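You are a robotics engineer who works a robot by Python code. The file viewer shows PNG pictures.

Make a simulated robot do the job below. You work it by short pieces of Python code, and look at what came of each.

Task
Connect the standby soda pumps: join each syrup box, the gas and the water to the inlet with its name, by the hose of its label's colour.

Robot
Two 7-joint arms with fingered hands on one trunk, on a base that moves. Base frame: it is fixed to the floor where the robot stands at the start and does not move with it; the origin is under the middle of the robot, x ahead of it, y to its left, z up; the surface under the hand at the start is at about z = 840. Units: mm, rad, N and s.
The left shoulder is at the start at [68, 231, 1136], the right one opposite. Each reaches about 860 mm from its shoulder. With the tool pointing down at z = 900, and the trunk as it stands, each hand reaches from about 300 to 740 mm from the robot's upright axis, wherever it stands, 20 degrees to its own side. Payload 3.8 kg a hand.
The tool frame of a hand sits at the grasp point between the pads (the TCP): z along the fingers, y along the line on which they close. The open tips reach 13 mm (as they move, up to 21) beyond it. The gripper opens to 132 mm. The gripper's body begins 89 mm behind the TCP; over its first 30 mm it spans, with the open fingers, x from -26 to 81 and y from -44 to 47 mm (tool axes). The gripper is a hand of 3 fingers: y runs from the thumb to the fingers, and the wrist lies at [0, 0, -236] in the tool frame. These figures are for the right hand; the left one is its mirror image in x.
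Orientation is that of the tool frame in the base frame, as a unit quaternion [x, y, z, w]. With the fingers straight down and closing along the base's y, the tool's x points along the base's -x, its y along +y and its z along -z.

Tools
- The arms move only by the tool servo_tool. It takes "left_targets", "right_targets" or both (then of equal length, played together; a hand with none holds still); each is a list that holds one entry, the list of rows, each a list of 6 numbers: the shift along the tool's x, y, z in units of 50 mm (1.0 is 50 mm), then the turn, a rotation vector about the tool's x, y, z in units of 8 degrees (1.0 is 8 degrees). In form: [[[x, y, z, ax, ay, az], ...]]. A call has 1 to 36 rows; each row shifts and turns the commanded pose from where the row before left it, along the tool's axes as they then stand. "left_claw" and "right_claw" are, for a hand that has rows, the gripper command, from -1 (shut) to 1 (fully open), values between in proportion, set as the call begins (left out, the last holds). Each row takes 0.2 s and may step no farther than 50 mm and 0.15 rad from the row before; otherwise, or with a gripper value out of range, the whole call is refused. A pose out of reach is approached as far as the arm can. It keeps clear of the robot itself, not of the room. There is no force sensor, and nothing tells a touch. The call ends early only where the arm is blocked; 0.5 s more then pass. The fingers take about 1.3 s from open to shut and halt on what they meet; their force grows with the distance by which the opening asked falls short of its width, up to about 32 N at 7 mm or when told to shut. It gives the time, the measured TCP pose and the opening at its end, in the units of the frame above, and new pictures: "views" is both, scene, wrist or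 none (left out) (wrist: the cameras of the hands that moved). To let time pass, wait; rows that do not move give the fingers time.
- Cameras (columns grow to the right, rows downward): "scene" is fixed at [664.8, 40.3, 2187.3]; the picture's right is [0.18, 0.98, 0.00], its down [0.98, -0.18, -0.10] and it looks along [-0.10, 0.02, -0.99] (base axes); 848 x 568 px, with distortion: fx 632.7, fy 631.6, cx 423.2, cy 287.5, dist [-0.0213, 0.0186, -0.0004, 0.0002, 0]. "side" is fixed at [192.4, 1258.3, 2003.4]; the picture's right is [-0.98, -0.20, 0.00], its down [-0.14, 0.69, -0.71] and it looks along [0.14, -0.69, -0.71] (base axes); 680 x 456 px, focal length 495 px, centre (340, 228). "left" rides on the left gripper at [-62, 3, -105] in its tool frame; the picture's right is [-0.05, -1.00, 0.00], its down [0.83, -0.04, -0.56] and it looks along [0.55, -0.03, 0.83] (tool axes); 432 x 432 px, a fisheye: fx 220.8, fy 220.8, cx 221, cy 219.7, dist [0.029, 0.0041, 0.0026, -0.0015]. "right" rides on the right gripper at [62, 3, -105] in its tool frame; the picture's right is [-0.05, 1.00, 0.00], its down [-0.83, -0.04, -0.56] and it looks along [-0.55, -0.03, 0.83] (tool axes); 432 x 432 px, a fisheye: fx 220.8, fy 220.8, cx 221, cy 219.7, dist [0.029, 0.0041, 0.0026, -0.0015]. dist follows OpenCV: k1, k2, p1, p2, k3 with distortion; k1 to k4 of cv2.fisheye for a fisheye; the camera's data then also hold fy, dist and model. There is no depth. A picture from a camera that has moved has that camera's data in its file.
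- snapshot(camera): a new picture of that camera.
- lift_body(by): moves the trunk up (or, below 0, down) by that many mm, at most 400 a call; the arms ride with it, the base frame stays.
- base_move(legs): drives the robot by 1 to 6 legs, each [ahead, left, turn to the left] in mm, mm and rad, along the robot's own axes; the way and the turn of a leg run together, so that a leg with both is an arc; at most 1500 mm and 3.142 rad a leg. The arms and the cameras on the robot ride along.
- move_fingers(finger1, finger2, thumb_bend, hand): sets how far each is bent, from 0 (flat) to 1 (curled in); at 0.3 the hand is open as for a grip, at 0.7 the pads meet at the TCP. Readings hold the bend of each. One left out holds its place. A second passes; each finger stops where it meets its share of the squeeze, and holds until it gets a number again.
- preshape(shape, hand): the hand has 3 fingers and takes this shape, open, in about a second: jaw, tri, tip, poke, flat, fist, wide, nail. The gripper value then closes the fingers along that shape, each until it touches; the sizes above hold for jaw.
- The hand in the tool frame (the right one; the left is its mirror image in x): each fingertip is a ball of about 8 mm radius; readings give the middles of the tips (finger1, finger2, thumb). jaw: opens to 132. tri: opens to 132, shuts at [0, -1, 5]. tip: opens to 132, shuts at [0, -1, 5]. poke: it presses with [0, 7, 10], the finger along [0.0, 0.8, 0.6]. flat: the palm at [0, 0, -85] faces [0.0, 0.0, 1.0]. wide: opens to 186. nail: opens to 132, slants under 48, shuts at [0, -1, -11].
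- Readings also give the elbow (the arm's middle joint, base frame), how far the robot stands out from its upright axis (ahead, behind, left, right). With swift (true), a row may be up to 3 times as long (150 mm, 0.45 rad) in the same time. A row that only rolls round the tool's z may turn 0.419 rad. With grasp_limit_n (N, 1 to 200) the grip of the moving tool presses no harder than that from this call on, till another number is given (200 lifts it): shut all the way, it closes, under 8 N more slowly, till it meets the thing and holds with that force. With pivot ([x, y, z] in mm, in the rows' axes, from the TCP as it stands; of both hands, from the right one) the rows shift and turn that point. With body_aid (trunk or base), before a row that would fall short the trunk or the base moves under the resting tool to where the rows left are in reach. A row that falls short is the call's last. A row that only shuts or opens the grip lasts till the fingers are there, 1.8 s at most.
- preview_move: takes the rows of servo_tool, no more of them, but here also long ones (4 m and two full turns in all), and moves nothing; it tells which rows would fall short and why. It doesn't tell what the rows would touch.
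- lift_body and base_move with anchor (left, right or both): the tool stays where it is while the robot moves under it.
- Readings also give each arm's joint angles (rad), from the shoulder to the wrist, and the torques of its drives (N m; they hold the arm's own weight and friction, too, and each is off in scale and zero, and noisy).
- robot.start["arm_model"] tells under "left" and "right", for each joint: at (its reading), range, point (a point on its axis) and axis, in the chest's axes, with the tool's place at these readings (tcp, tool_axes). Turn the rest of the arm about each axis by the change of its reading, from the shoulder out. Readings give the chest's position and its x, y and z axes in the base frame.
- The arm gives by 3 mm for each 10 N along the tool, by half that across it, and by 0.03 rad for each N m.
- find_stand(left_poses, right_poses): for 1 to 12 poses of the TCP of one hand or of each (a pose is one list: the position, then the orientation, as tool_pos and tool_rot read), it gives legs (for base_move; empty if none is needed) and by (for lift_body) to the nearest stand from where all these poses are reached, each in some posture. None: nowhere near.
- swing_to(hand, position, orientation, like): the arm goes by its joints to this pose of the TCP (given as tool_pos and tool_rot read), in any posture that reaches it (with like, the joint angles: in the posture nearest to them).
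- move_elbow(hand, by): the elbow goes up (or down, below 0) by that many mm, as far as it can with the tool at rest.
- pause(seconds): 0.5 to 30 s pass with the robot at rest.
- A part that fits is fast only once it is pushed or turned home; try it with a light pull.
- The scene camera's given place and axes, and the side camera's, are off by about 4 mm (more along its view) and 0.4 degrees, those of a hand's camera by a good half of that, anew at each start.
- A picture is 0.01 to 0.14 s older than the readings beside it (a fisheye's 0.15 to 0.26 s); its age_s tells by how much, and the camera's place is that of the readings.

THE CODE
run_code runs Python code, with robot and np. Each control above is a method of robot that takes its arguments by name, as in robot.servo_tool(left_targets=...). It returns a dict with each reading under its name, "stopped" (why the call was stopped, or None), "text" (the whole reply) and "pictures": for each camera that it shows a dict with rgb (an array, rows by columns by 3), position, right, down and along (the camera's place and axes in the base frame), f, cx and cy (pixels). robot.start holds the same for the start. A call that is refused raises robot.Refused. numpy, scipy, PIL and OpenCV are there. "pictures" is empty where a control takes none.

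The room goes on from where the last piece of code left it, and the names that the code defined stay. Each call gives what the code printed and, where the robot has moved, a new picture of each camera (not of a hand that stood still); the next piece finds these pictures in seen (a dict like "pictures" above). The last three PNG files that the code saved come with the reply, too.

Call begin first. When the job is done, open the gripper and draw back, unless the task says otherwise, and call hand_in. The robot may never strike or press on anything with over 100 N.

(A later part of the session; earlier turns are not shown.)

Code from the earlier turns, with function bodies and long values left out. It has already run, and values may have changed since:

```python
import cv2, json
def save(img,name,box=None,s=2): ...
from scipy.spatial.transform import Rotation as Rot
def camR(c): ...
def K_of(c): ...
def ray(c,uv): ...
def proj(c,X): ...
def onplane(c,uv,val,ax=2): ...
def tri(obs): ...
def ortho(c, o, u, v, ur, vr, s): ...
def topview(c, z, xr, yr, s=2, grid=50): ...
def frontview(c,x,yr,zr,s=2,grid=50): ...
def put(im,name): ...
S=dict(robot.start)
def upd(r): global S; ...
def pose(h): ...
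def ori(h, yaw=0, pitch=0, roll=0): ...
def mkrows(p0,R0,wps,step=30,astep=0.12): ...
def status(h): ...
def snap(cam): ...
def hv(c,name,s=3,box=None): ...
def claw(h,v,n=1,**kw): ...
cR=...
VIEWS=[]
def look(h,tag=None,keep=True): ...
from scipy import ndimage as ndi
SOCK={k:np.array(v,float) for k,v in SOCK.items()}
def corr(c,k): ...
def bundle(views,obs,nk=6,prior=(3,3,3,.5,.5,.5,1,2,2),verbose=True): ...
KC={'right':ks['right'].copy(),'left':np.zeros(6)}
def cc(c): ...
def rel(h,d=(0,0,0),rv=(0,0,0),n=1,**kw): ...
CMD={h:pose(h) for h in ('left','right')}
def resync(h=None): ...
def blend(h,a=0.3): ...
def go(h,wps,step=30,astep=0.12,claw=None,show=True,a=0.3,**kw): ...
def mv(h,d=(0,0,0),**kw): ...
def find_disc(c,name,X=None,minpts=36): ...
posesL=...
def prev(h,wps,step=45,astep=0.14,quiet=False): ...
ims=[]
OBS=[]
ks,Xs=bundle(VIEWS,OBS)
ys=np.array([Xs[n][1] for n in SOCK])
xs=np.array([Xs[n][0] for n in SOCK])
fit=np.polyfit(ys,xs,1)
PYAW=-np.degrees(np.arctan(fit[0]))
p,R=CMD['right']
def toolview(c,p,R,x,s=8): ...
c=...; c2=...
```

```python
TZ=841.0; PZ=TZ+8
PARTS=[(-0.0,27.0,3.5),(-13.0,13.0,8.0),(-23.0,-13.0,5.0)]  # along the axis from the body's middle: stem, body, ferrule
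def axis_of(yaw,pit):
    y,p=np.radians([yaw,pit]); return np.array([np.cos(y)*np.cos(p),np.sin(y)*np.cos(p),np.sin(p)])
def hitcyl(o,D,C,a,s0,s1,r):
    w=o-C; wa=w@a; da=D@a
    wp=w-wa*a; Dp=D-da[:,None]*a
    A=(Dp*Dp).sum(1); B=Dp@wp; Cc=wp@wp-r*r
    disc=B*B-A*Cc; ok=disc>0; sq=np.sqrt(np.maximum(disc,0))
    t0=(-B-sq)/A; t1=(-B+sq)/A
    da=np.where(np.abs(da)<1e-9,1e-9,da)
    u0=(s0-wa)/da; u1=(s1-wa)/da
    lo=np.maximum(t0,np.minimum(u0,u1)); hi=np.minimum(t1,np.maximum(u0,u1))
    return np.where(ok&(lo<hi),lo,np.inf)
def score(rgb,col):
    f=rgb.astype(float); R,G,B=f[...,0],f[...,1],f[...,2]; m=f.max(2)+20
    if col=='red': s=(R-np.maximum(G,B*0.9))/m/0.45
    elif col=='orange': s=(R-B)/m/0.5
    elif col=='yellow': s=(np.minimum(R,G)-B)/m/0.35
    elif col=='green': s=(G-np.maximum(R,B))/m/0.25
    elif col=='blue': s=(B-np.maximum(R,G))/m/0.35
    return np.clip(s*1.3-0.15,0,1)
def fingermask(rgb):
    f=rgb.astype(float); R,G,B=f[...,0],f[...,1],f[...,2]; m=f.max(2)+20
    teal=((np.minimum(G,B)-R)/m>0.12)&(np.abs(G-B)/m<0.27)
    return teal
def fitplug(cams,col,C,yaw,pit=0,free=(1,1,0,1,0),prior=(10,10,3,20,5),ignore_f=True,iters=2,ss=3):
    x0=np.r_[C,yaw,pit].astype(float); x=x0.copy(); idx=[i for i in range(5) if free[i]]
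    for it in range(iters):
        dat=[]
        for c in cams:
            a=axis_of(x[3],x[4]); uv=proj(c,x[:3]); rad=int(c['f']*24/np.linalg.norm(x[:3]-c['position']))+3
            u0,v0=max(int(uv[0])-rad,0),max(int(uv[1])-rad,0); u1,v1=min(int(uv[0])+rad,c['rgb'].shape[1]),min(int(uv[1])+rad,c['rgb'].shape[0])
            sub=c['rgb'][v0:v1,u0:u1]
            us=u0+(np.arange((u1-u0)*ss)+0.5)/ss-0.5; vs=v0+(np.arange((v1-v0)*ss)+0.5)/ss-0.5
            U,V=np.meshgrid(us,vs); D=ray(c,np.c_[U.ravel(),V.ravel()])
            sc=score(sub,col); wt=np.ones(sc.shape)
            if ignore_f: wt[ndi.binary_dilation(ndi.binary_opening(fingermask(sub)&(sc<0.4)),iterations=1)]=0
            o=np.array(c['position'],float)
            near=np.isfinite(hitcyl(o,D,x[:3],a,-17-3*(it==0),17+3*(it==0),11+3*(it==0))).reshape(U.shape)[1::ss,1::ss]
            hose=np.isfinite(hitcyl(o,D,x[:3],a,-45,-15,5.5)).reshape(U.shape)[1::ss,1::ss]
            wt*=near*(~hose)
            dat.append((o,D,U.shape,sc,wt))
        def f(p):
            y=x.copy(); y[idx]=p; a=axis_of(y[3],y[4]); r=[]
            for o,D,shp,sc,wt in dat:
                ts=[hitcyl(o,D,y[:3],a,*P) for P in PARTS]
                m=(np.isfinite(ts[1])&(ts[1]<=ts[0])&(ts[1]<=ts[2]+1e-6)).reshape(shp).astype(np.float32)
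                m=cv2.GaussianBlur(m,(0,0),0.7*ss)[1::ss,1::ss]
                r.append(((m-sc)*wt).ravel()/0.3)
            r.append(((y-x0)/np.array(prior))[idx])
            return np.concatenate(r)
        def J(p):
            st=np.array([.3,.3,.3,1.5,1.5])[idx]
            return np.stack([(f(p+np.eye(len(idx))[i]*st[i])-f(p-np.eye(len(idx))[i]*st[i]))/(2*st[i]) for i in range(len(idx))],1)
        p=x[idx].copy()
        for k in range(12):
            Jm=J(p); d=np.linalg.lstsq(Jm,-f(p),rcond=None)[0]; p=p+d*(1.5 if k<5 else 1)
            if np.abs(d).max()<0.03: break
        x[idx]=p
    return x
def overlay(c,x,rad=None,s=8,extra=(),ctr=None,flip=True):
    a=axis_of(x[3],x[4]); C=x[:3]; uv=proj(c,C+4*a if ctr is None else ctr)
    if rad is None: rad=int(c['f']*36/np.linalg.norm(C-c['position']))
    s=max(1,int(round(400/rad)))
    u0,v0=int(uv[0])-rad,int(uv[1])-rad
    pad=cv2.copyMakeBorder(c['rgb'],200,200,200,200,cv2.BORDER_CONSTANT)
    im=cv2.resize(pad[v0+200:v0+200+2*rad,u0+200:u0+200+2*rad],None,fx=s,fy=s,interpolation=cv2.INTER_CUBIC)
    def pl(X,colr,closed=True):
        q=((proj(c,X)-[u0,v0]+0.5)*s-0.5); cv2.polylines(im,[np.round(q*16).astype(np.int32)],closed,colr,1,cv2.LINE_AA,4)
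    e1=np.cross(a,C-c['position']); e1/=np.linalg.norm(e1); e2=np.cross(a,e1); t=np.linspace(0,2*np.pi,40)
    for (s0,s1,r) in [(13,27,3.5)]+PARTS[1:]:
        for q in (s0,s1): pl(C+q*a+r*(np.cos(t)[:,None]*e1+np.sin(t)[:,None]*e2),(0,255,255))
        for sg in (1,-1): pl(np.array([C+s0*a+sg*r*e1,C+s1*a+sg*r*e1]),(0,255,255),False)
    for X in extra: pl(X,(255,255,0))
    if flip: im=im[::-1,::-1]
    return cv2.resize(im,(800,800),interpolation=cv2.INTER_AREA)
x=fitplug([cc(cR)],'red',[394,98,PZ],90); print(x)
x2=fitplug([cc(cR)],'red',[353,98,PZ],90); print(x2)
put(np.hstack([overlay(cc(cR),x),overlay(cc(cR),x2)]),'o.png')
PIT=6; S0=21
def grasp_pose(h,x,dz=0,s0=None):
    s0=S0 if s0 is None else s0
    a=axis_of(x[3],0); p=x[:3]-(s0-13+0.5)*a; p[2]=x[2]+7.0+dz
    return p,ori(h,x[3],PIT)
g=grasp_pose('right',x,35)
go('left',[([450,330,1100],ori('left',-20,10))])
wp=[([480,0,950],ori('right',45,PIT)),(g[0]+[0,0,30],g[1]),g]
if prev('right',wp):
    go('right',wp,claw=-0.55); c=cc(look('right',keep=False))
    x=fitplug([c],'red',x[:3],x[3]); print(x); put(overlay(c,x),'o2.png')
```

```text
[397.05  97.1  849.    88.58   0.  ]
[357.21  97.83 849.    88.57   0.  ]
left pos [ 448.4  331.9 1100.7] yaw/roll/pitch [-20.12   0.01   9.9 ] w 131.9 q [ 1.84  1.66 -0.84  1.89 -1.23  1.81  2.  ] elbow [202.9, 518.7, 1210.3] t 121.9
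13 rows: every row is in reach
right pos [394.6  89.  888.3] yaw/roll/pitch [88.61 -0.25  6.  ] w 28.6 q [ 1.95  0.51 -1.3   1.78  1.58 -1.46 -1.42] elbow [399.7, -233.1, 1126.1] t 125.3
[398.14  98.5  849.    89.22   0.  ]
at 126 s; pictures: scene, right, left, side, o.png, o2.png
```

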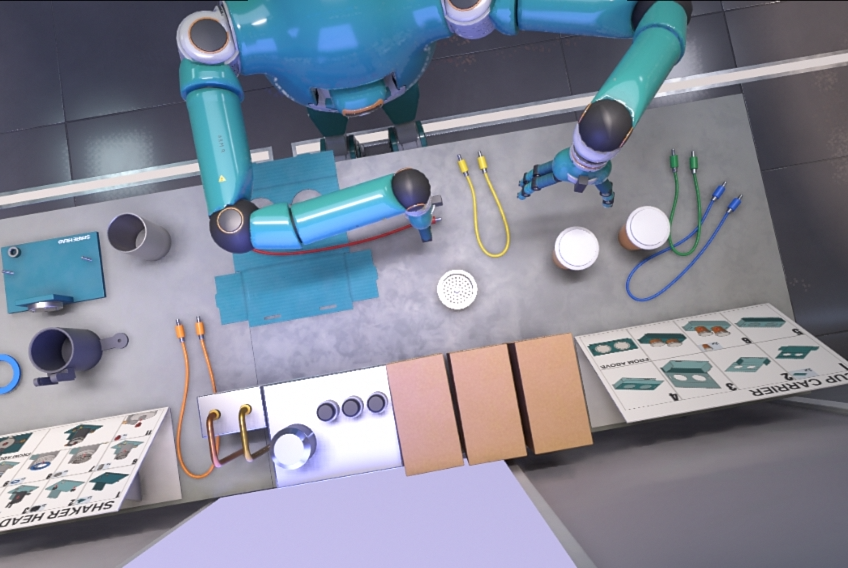

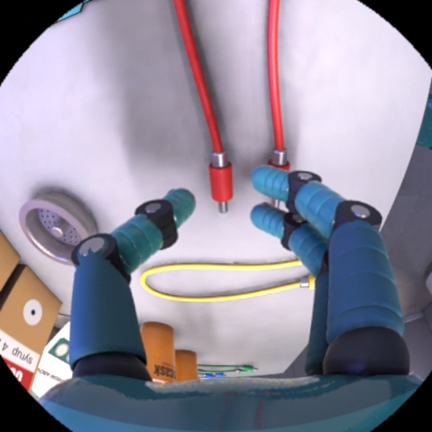

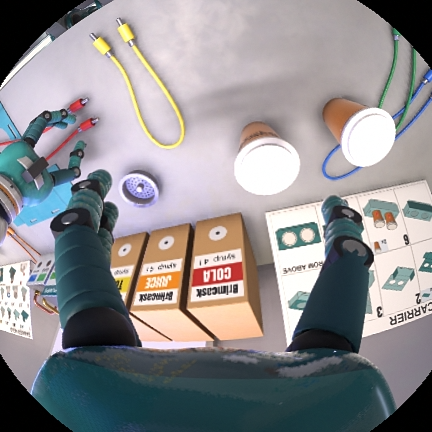

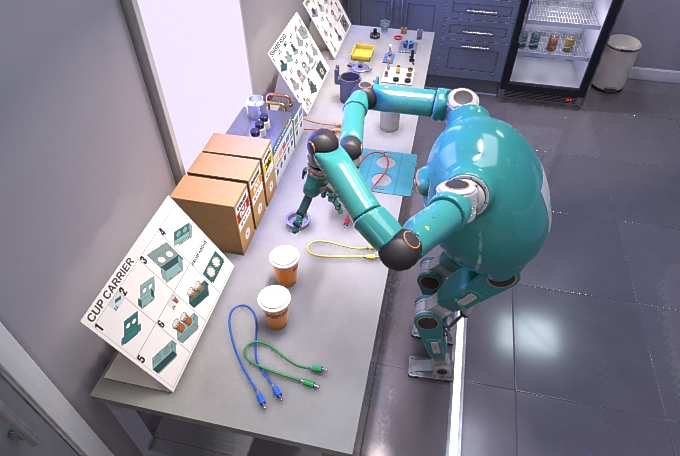

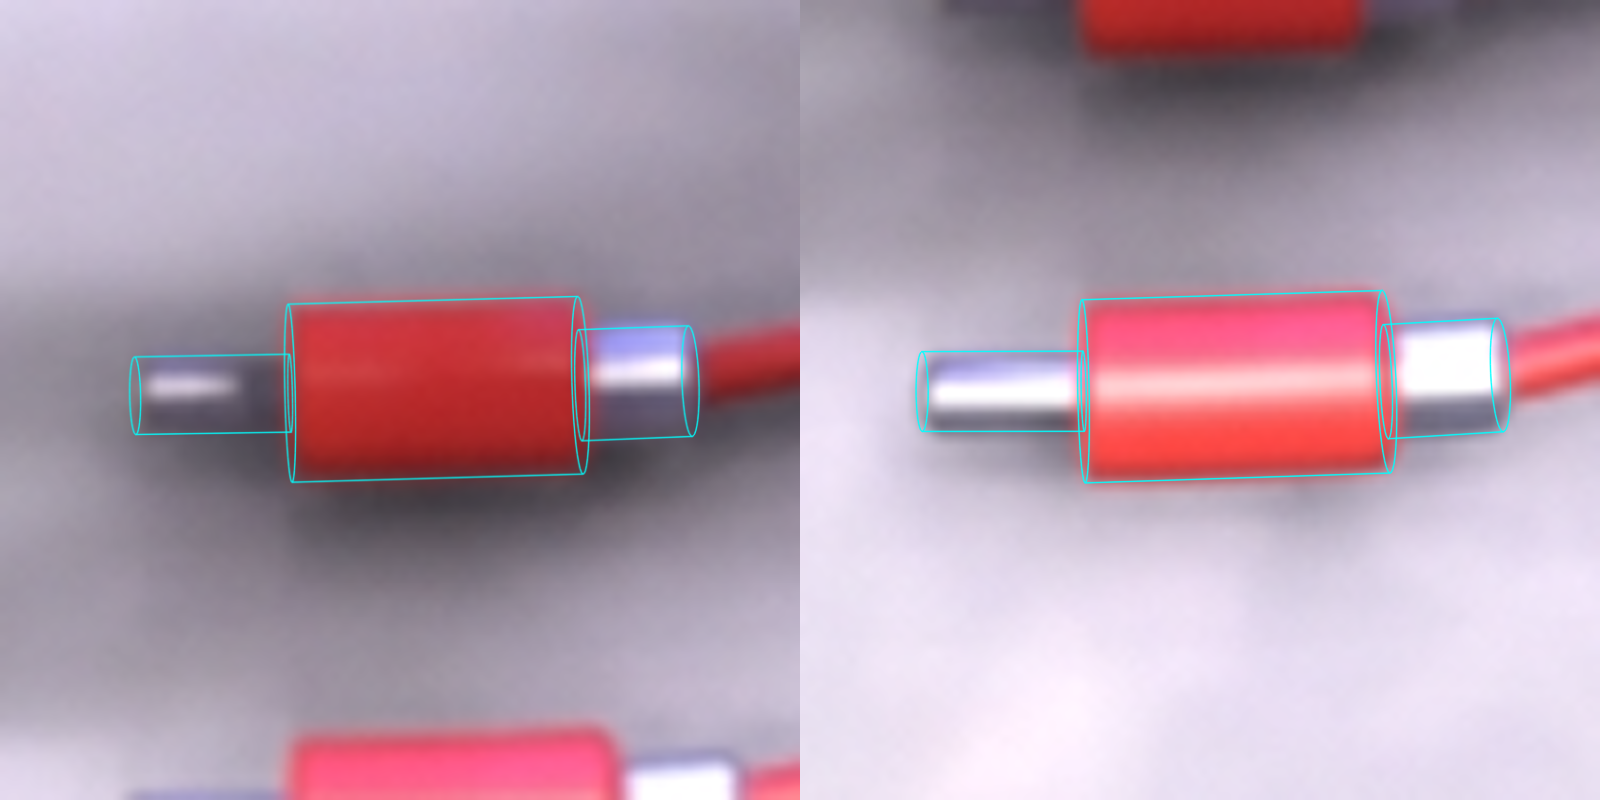

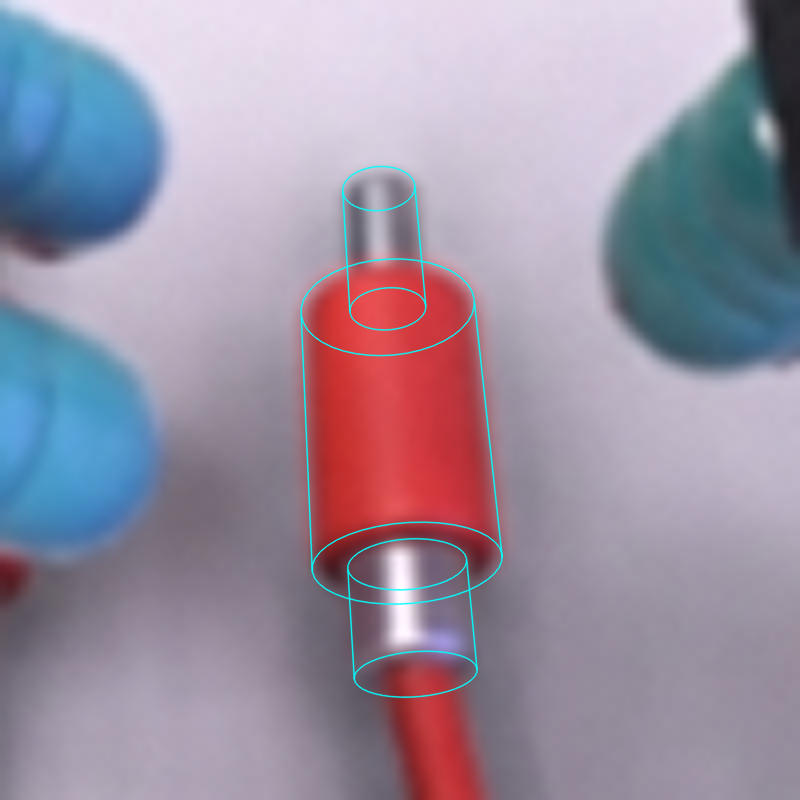

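```python
MOUNT={}
for h in ('left','right'):
    vs=[c for c in VIEWS if c['hand']==h and 'tool' in c]
    t=np.mean([c['tool'][1].inv().apply(c['position']-c['tool'][0]) for c in vs],0)
    Rm=Rot.concatenate([c['tool'][1].inv()*Rot.from_matrix(camR(c)) for c in vs]).mean()
    MOUNT[h]=(t,Rm); print(h,t,Rm.as_matrix().T.round(4).tolist())
MOUNT['right']=(np.array([62.3,2.7,-105.1]),MOUNT['right'][1]); MOUNT['left']=(np.array([-62.3,2.9,-105.1]),MOUNT['left'][1])
VAR={'left':[1.,.03],'right':[2.,.03]}; LASTP={h:CMD[h] for h in CMD}
def kupd(h,pm,Rm):
    p,R=CMD[h]; dp=pm-p; dr=(Rm*R.inv()).as_rotvec()
    if np.linalg.norm(dp)>6 or np.linalg.norm(dr)>0.03: print('  off from command:',dp,np.degrees(dr)); return
    v=VAR[h]; k=v[0]/(v[0]+0.5); kr=v[1]/(v[1]+0.03); v[0]*=1-k; v[1]*=1-kr
    CMD[h]=(p+k*dp,Rot.from_rotvec(kr*dr)*R); LASTP[h]=CMD[h]
def blend(h,a=None):
    d=np.linalg.norm(CMD[h][0]-LASTP[h][0]); an=np.degrees((CMD[h][1]*LASTP[h][1].inv()).magnitude())
    VAR[h][0]+=0.02+(0.004*d)**2+(0.008*an)**2; VAR[h][1]+=0.0005+(0.002*an)**2+(0.0005*d)**2
    kupd(h,*pose(h)); FRESH[h]=True
FRESH={'left':False,'right':False}
def resync(h=None):
    for k in ([h] if h else ['left','right']): CMD[k]=pose(k); LASTP[k]=CMD[k]; VAR[k]=[1.0,.04]; FRESH[k]=True
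def camtool(c):
    t,Rm=MOUNT[c['hand']]; R=Rot.from_matrix(camR(c))*Rm.inv(); return c['position']-R.apply(t),R
def withpose(c,p,R):
    t,Rm=MOUNT[c['hand']]; d=dict(c); d['position']=p+R.apply(t); d['right'],d['down'],d['along']=(R*Rm).as_matrix().T; d['tp']=(p,R); return d
def see(h,free=True,wait=0.5):
    if wait: upd(robot.pause(seconds=wait))
    c=snap(h); c['hand']=h; c['tool']=pose(h); c['tips']=np.array(S[h+'_fingertips']); c['tq']=np.array(S[h+'_joint torques'])
    pc,Rc=camtool(c)
    if free:
        if FRESH[h]: kupd(h,pc,Rc); FRESH[h]=False
        p,R=CMD[h]
    else:
        p=(pc+c['tool'][0])/2; R=Rot.concatenate([Rc,c['tool'][1]]).mean()
    return cc(withpose(c,p,R))
def tipsw(c):
    p,R=c['tp']; return p+R.apply(c['tips'])
def ball(c,X,r=8.3):
    d=X-c['position']; d/=np.linalg.norm(d); e1=np.cross(d,[0.3,0.5,0.8]); e1/=np.linalg.norm(e1); e2=np.cross(d,e1); t=np.linspace(0,2*np.pi,30)
    return X+r*(np.cos(t)[:,None]*e1+np.sin(t)[:,None]*e2)
for dz in (25,18,12):
    go('right',[grasp_pose('right',x,dz)],claw=-0.6); c=see('right')
    x=fitplug([c],'red',x[:3],x[3]); print(x,CMD['right'][0])
go('right',[grasp_pose('right',x,0.5)],step=6); c=see('right')
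x=fitplug([c],'red',x[:3],x[3]); print(x,CMD['right'][0],c['tips'],c['tq'])
put(overlay(c,x,extra=[ball(c,t) for t in tipsw(c)],ctr=x[:3]),'o2.png')
```

```text
left [ -62.12    2.29 -105.01] [[-0.0523, -0.9986, 0.0003], [0.8304, -0.0437, -0.5554], [0.5547, -0.0288, 0.8316]]
right [  62.55    2.37 -105.24] [[-0.0515, 0.9987, -0.0006], [-0.8303, -0.0432, -0.5557], [-0.555, -0.0281, 0.8314]]
right pos [397.7  90.6 879.5] yaw/roll/pitch [89.02 -0.11  6.  ] w 27.1 q [ 1.94  0.5  -1.31  1.77  1.56 -1.45 -1.44] elbow [403.2, -231.5, 1119.9] t 126.4
[397.69  98.71 849.    89.14   0.  ] [397.67  90.19 880.35]
right pos [398.2  90.  875.1] yaw/roll/pitch [89.01 -0.27  6.  ] w 26.0 q [ 1.93  0.5  -1.31  1.77  1.55 -1.44 -1.44] elbow [402.2, -234.1, 1119.7] t 127.4
[397.42  98.88 849.    89.36   0.  ] [397.59  90.28 874.73]
right pos [398.3  90.5 868.4] yaw/roll/pitch [89.5  -0.22  6.08] w 26.0 q [ 1.92  0.5  -1.32  1.77  1.54 -1.44 -1.45] elbow [400.4, -235.9, 1114.1] t 128.5
[397.28  98.9  849.    89.1    0.  ] [397.45  90.34 868.08]
right pos [397.4  90.3 856. ] yaw/roll/pitch [88.88  0.38  6.  ] w 26.2 q [ 1.9   0.49 -1.33  1.77  1.52 -1.42 -1.44] elbow [400.7, -234.9, 1105.7] t 129.9
[398.23  98.71 849.    89.27   0.  ] [397.01  90.18 856.31] [[ 12.3  20.6   4.6]
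 [-12.2  21.2   4.5]
 [ -0.3 -22.8   4.2]] [17.79  2.43  7.93 -0.65 -0.15  0.11 -0.01]
at 130 s; pictures: scene, right, side, o2.png
```

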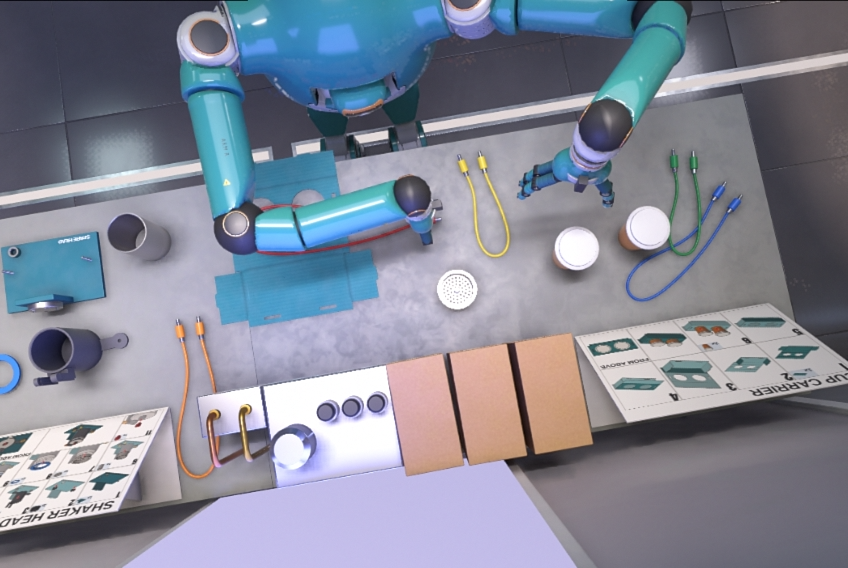

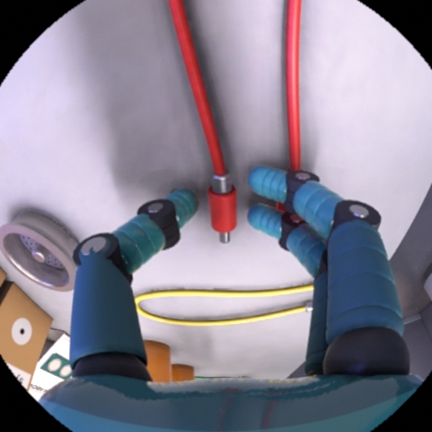

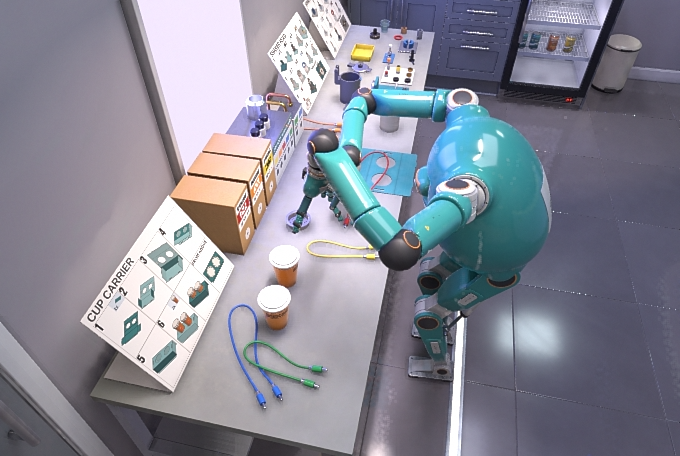

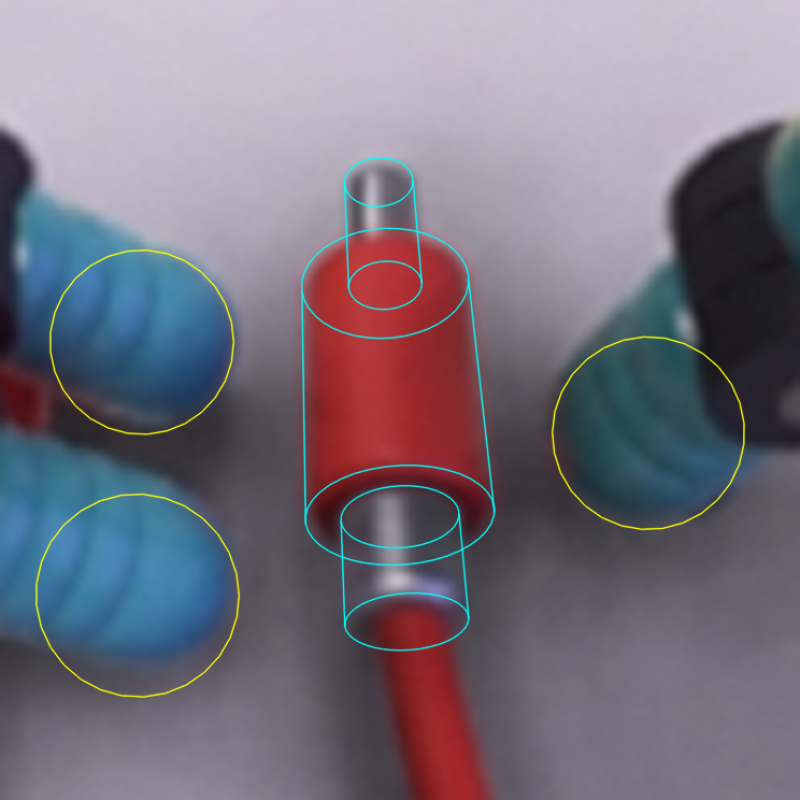

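```python
def intool(x,c):
    p,R=c['tp']; return R.inv().apply(x[:3]-p),R.inv().apply(axis_of(x[3],x[4]))
def fromtool(G,p,R):
    a=R.apply(G[1]); return np.r_[p+R.apply(G[0]),np.degrees(np.arctan2(a[1],a[0])),np.degrees(np.arcsin(a[2]))]
mv('right',(0.3,-0.7,0),show=False)
claw('right',-1,n=3,grasp_limit_n=7); claw('right',-1,n=3,grasp_limit_n=25)
c=see('right',free=False); x=fitplug([c],'red',x[:3],x[3]); print(x,intool(x,c))
im1=overlay(c,x,extra=[ball(c,t) for t in tipsw(c)],ctr=x[:3]); G=intool(x,c)
mv('right',(0,0,40),step=8)
c=see('right'); x=fromtool(G,*c['tp']); x=fitplug([c],'red',x[:3],x[3],x[4],free=(1,1,1,1,1),prior=(3,3,1,10,5)); print(x,intool(x,c),c['tips'],S['right_gripper_width'])
put(np.hstack([im1,overlay(c,x,extra=[ball(c,t) for t in tipsw(c)],ctr=x[:3])]),'o2.png')
```

```text
right w 8.6 bend [0.67, 0.66, 0.68] tips [[12.0, 12.9, 5.7], [-12.0, 14.7, 5.6], [0.0, -12.7, 4.0]]
right w 7.8 bend [0.68, 0.67, 0.69] tips [[11.6, 12.2, 5.0], [-11.9, 13.8, 4.8], [0.4, -9.1, 4.2]]
[396.14  97.7  849.    86.83   0.  ] (array([-7.31,  1.31,  8.44]), array([-0.99, -0.04,  0.1 ]))
right pos [397.4  88.7 897.3] yaw/roll/pitch [89.2   0.21  6.16] w 7.7 q [ 1.96  0.51 -1.29  1.77  1.6  -1.46 -1.45] elbow [400.7, -236.9, 1131.2] t 134.8
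[396.28 101.35 883.74  86.86   3.96] (array([-10.72,   1.15,  13.84]), array([-1.  , -0.04,  0.04])) [[ 11.6  12.2   5. ]
 [-11.9  13.8   4.8]
 [  0.4  -9.1   4.2]] 7.7
at 135 s; pictures: scene, right, side, o2.png
```

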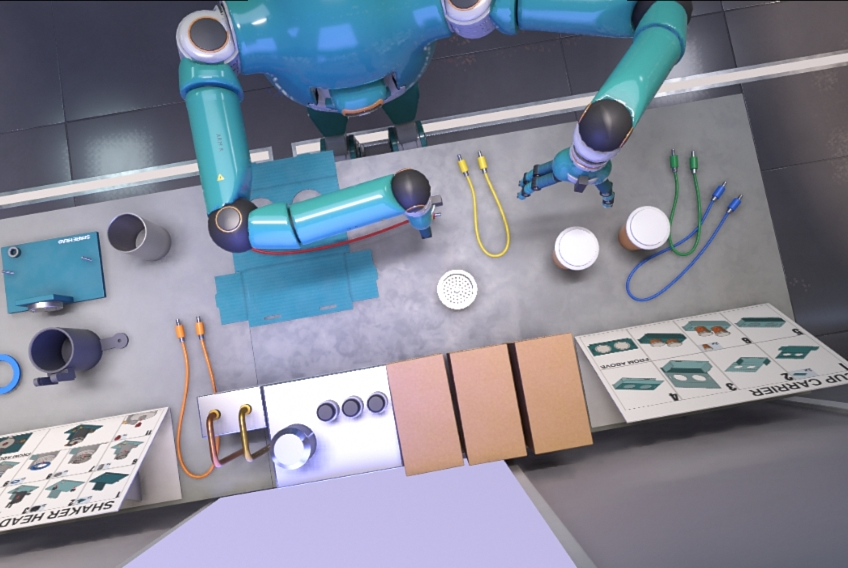

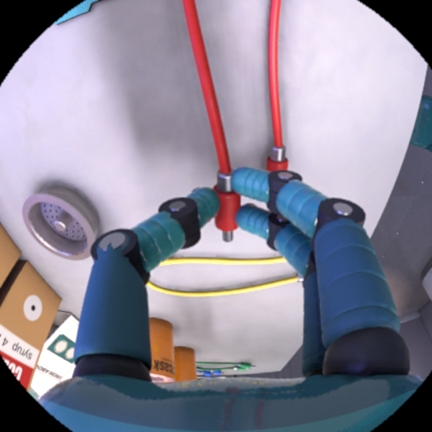

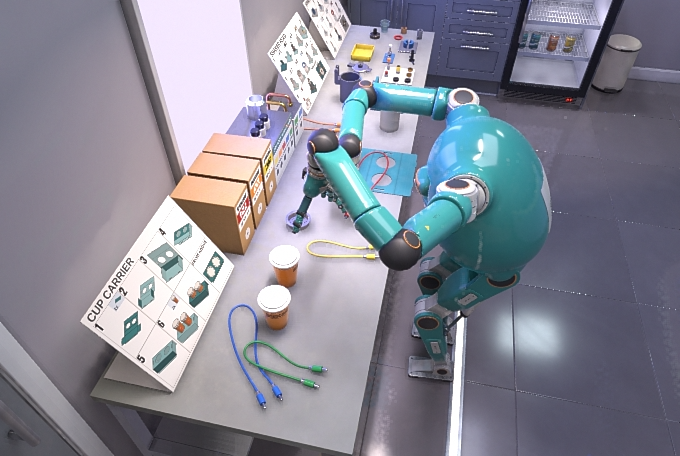

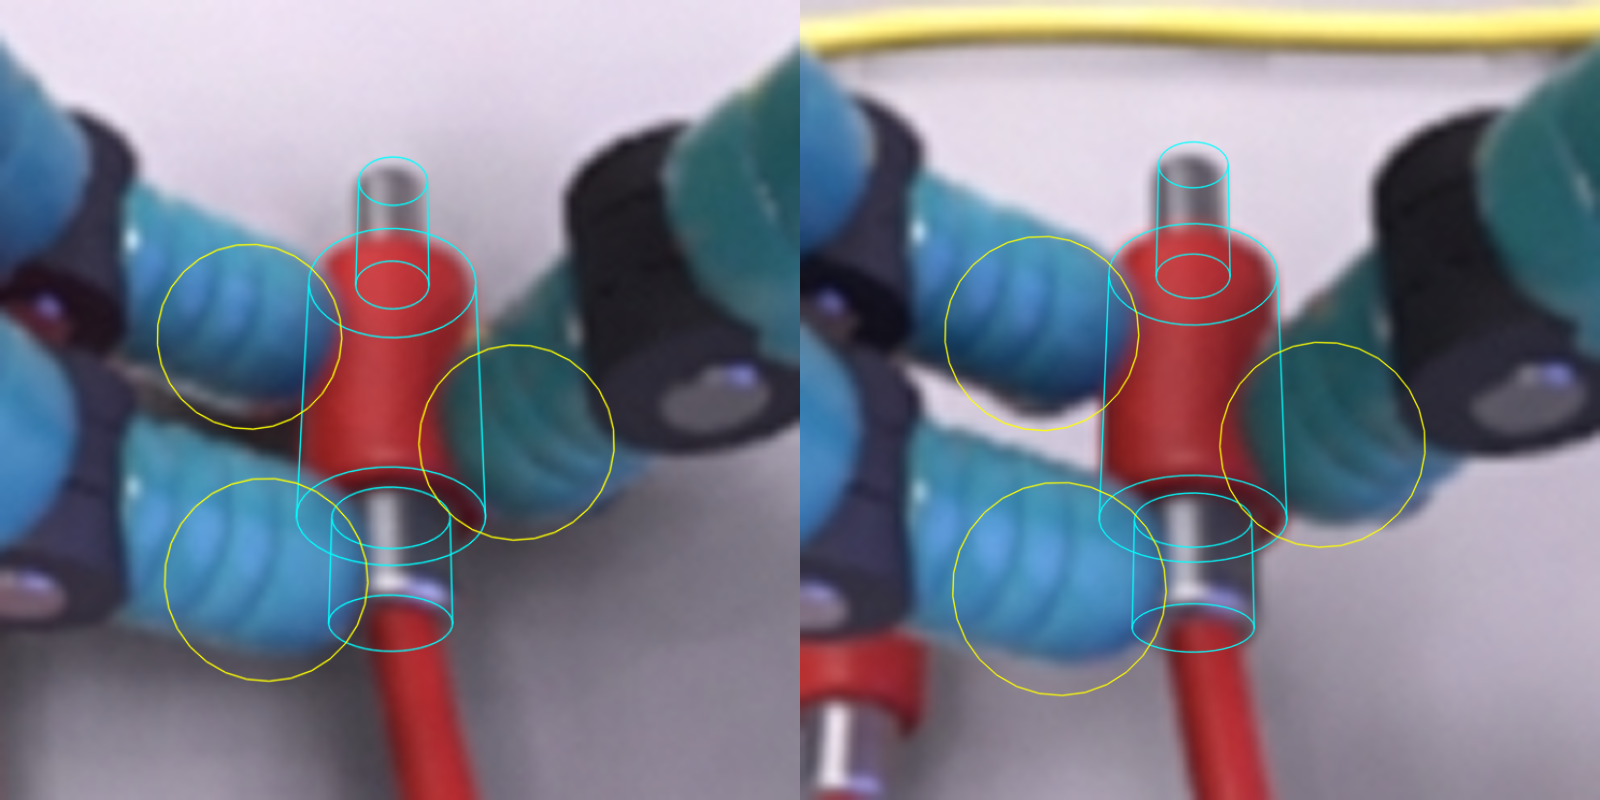

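```python
go('right',[([390,40,990],ori('right',89,PIT))],step=15)
wp=[([400,260,1080],ori('left',-90,45)),([390,130,1000],ori('left',-90,50))]
if prev('left',wp):
    go('left',wp)
    cl=see('left'); c=see('right')
    x=fromtool(G,*c['tp']); x=fitplug([c,cl],'red',x[:3],x[3],x[4],free=(1,1,1,1,1),prior=(5,5,5,10,10)); print(x,intool(x,c),c['tips'],S['right_gripper_width'])
    ex=[ball(cl,t) for t in tipsw(c)]
    put(np.hstack([overlay(c,x,ctr=x[:3]),overlay(cl,x,extra=ex,ctr=x[:3])]),'o2.png')
```

```text
right pos [391.4  38.8 991.4] yaw/roll/pitch [89.2   0.21  6.16] w 8.2 q [ 2.06  0.69 -1.15  1.88  1.79 -1.59 -1.46] elbow [391.7, -285.0, 1184.9] t 137.3
14 rows: every row is in reach
left pos [ 390.2  129.2 1000.5] yaw/roll/pitch [-89.75  -0.03  49.76] w 131.9 q [ 1.44  1.67 -0.96  2.23 -0.77  0.84  0.68] elbow [191.1, 532.3, 1172.5] t 141.6
[390.41  39.16 991.04  95.9  -34.53] (array([-0.07,  0.12, -0.24]), array([-0.75,  0.1 ,  0.65])) [[ 11.8   3.5   5. ]
 [-11.8   4.2   4.2]
 [  0.6  -2.5   3. ]] 0.2
at 143 s; pictures: scene, right, left, side, o2.png
```

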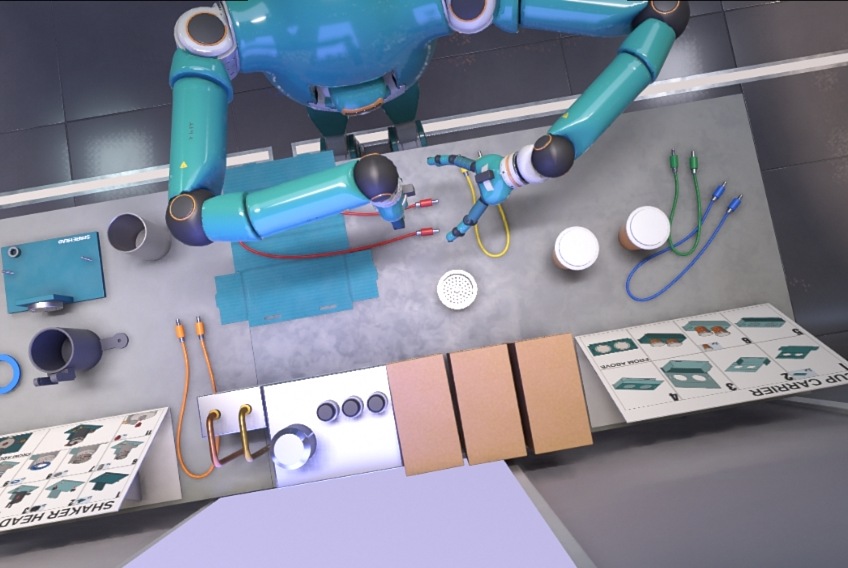

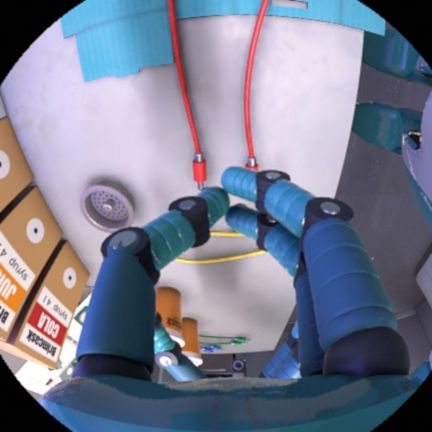

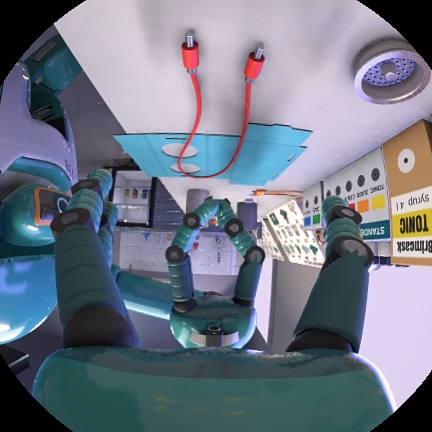

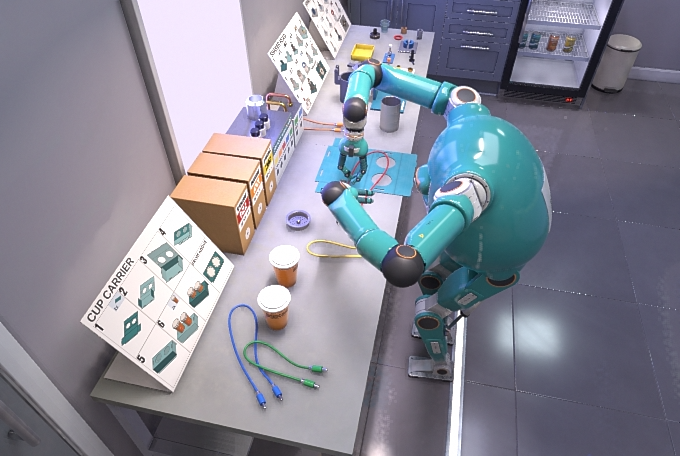

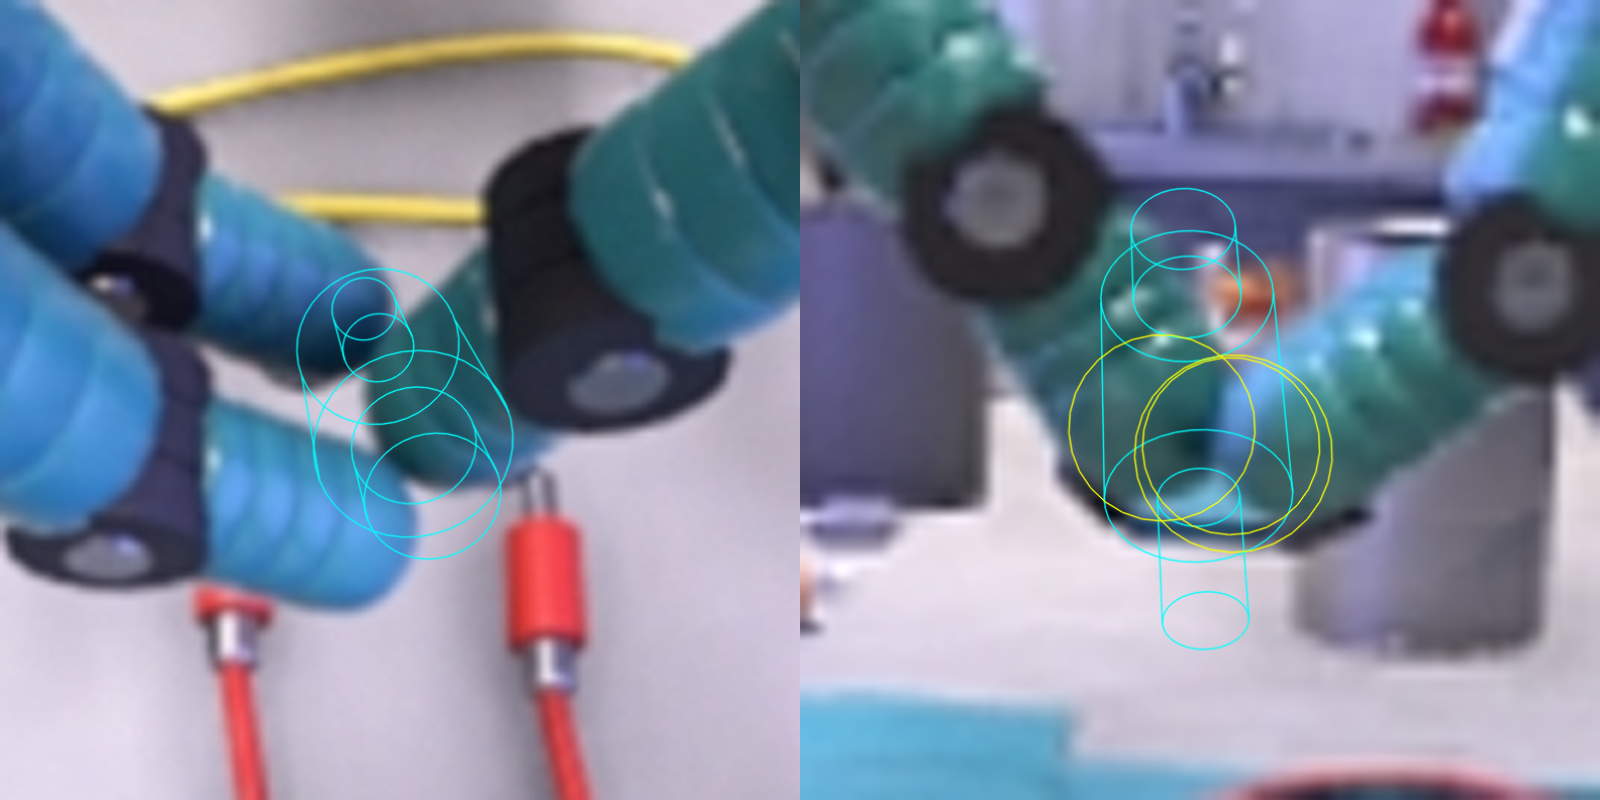

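```python
c=see('right'); cl=see('left')
u=onplane(c,(200,172),PZ); print(u)
x=fitplug([c],'red',u,88); print(x)
x=fitplug([c,cl],'red',x[:3],x[3],free=(1,1,1,1,0),prior=(10,10,10,20,5)); print(x)
x[2]=PZ
claw('right',-0.55,n=2)
def grasp_pose(h,x,dz=0,s0=21,pit=0,roll=0):
    a=axis_of(x[3],0); p=x[:3]-(s0-13+5*np.sin(np.radians(pit)))*a; p[2]=x[2]+5.7+12*np.sin(np.radians(pit))+dz
    return p,ori(h,x[3],pit,roll)
go('left',[([x[0]-10,230,960],ori('left',-90,50))])
go('right',[grasp_pose('right',x,30)])
c=see('right'); x=fitplug([c],'red',x[:3],x[3]); print(x)
go('right',[grasp_pose('right',x,10)],step=10)
wp=[([x[0]-10,170,885],ori('left',-90,50))]
if prev('left',wp): go('left',wp)
c=see('right'); x=fitplug([c],'red',x[:3],x[3]); print(x)
go('right',[grasp_pose('right',x,0)],step=5)
c=see('right'); cl=see('left')
x3=fitplug([c,cl],'red',x[:3],x[3],free=(1,1,1,1,1),prior=(10,10,10,20,5)); print(x3,CMD['right'][0],c['tips'])
def both(c,cl,x,name,balls=True):
    ex=[ball(c,t) for t in tipsw(c)] if balls else []; exl=[ball(cl,t) for t in tipsw(c)] if balls else []
    im=np.hstack([overlay(c,x,extra=ex,ctr=x[:3]),overlay(cl,x,extra=exl,ctr=x[:3])]); put(im,name); return im
both(c,cl,x3,'o2.png');
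```

```text
[419.88  92.44 849.  ]
[420.47  89.49 849.    86.22   0.  ]
[418.53  89.09 848.86  86.7    0.  ]
right w 28.7 bend [0.61, 0.61, 0.61] tips [[12.7, 22.8, 5.0], [-11.9, 22.2, 4.1], [0.1, -24.3, 3.9]]
left pos [409.5 228.  958.5] yaw/roll/pitch [-90.29  -0.04  50.2 ] w 131.9 q [ 1.22  1.8  -0.97  2.02 -0.54  0.97  0.19] elbow [153.9, 545.4, 1178.1] t 146.1
right pos [418.3  83.2 884.7] yaw/roll/pitch [86.92 -0.16  0.  ] w 28.8 q [ 1.96  0.45 -1.33  1.64  1.59 -1.53 -1.48] elbow [398.4, -213.1, 1130.3] t 147.4
[420.67  88.82 849.    86.72   0.  ]
right pos [419.3  80.7 863.6] yaw/roll/pitch [86.92 -0.16  0.17] w 28.8 q [ 1.93  0.45 -1.35  1.64  1.56 -1.51 -1.49] elbow [398.6, -218.0, 1119.3] t 148.9
3 rows: every row is in reach
left pos [411.8 168.  884.9] yaw/roll/pitch [-90.25   0.03  50.12] w 131.9 q [ 1.28  1.62 -1.14  2.08 -0.74  0.75  0.3 ] elbow [198.2, 537.0, 1134.0] t 150.1
[420.31  89.71 849.    86.29   0.  ]
right pos [419.8  82.6 854.5] yaw/roll/pitch [86.35  0.41  0.07] w 28.8 q [ 1.94  0.45 -1.37  1.63  1.57 -1.49 -1.48] elbow [400.9, -215.9, 1114.9] t 151.5
[420.33  90.71 846.98  87.27   1.84] [419.6   81.84 854.61] [[ 12.7  22.8   5. ]
 [-11.9  22.2   4.1]
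 [  0.1 -24.3   3.9]]
at 153 s; pictures: scene, right, left, side, o2.png
```

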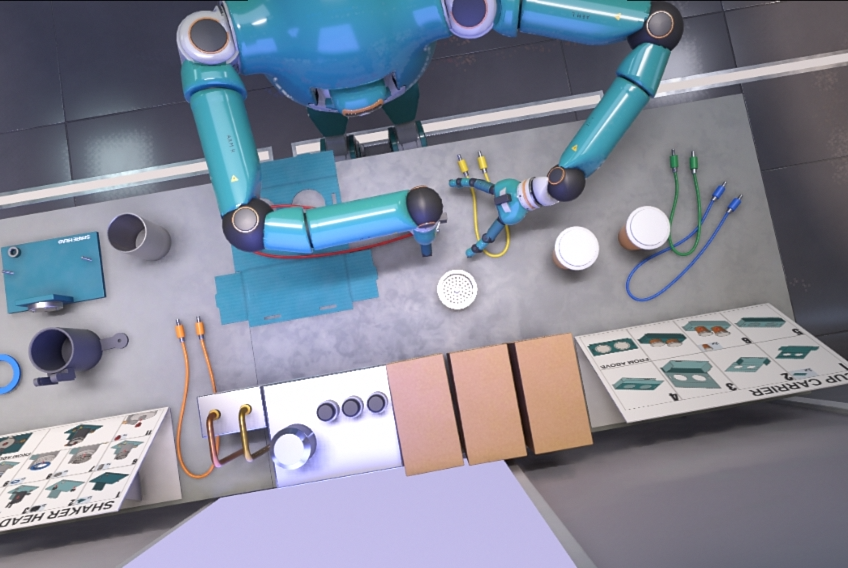

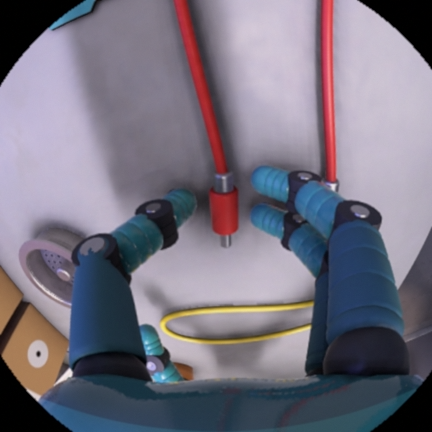

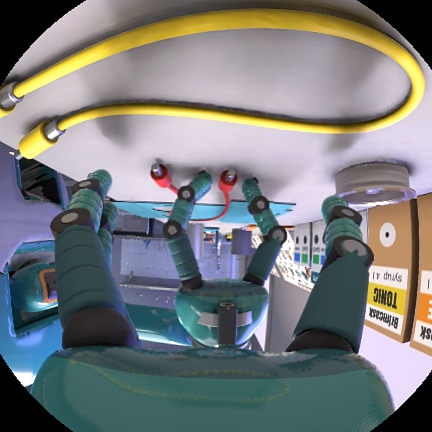

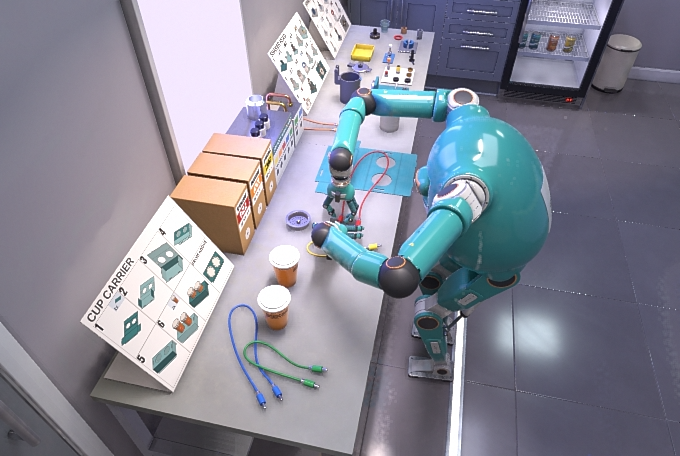

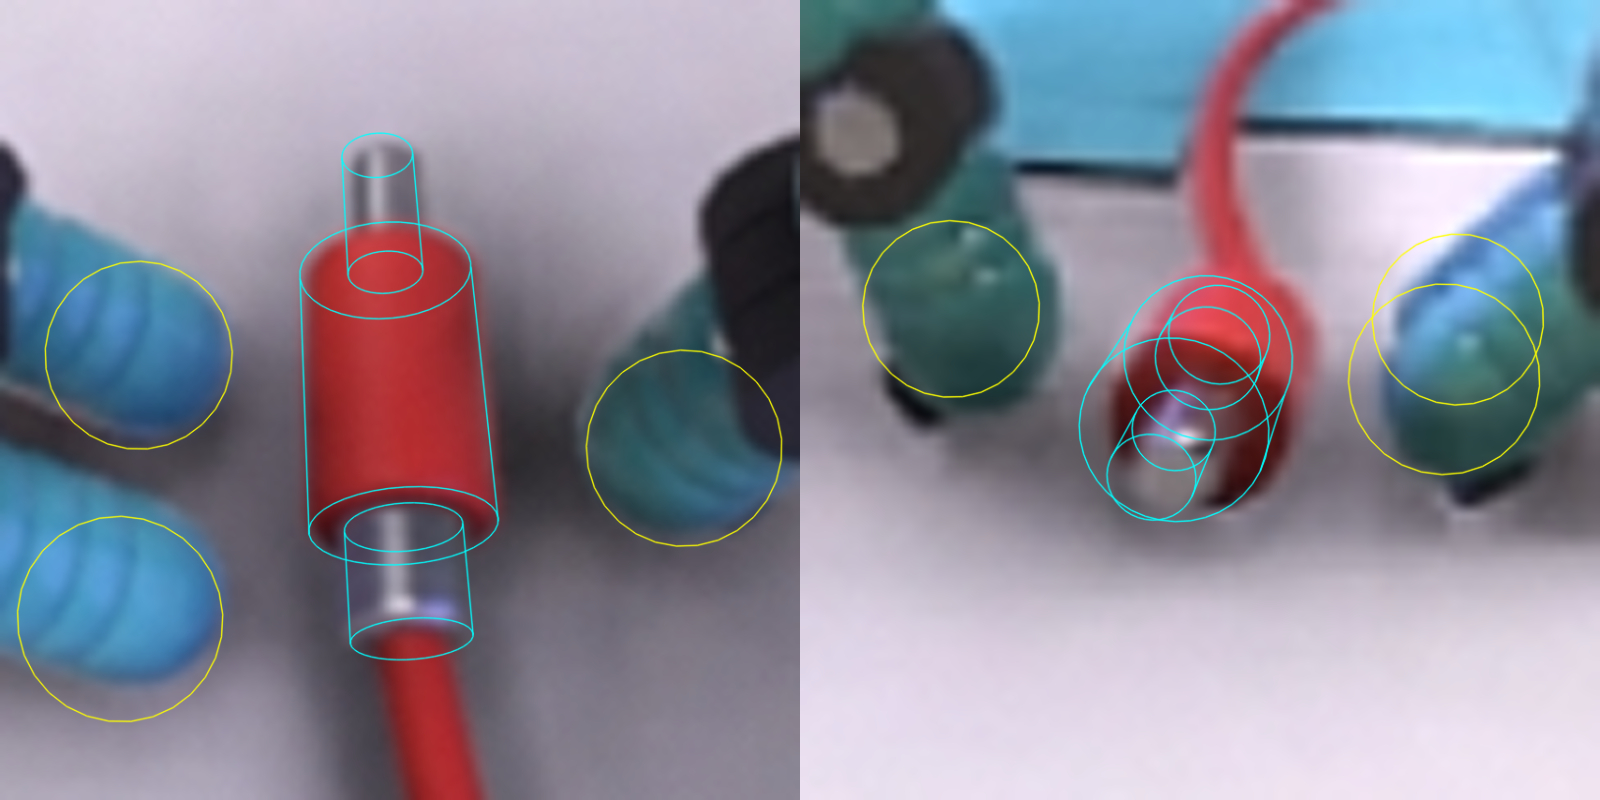

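```python
mv('right',(0.5,0,-1.5),a=0,show=False)
c=see('right',free=False); print(c['tq'],c['tp'][0])
claw('right',-1,n=5,grasp_limit_n=6)
c=see('right',free=False); cl=see('left'); print(c['tq'],c['tp'][0],c['tips'],S['right_gripper_width'])
x3=fitplug([c,cl],'red',x3[:3],x3[3],free=(1,1,1,1,1),prior=(10,10,10,20,5)); print(x3,intool(x3,c))
both(c,cl,x3,'o1.png')
mv('right',(0,0,12),a=0,step=4,show=False)
c=see('right'); cl=see('left'); print(c['tq'],c['tp'][0],c['tips'],S['right_gripper_width'])
x4=fitplug([c,cl],'red',x3[:3]+[0,0,10.5],x3[3],free=(1,1,1,1,1),prior=(10,10,10,20,5)); print(x4,intool(x4,c))
both(c,cl,x4,'o2.png');
```

```text
[16.62  2.75  6.9  -0.42 -0.27  0.    0.01] [420.28  82.62 854.26]
right w 10.6 bend [0.67, 0.67, 0.67] tips [[12.0, 13.3, 5.6], [-11.9, 13.7, 5.4], [0.2, -14.0, 3.7]]
[15.92  3.05  7.04 -0.48 -0.03 -0.07  0.05] [420.38  82.66 854.18] [[ 12.   13.3   5.6]
 [-11.9  13.7   5.4]
 [  0.2 -14.    3.7]] 10.5
[421.32  91.28 846.72  82.54   1.44] (array([-8.63, -0.43,  7.49]), array([-1.  , -0.07, -0.02]))
[17.68  3.35  7.62 -0.94 -0.11 -0.02  0.01] [420.1   81.84 865.11] [[ 12.   13.3   5.6]
 [-12.1  14.1   6.5]
 [  0.2 -14.    3.7]] 10.2
[421.03  90.36 857.32  82.42   0.33] (array([-8.56, -0.39,  7.79]), array([-1.  , -0.07, -0.01]))
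at 158 s; pictures: scene, right, side, o1.png, o2.png
```

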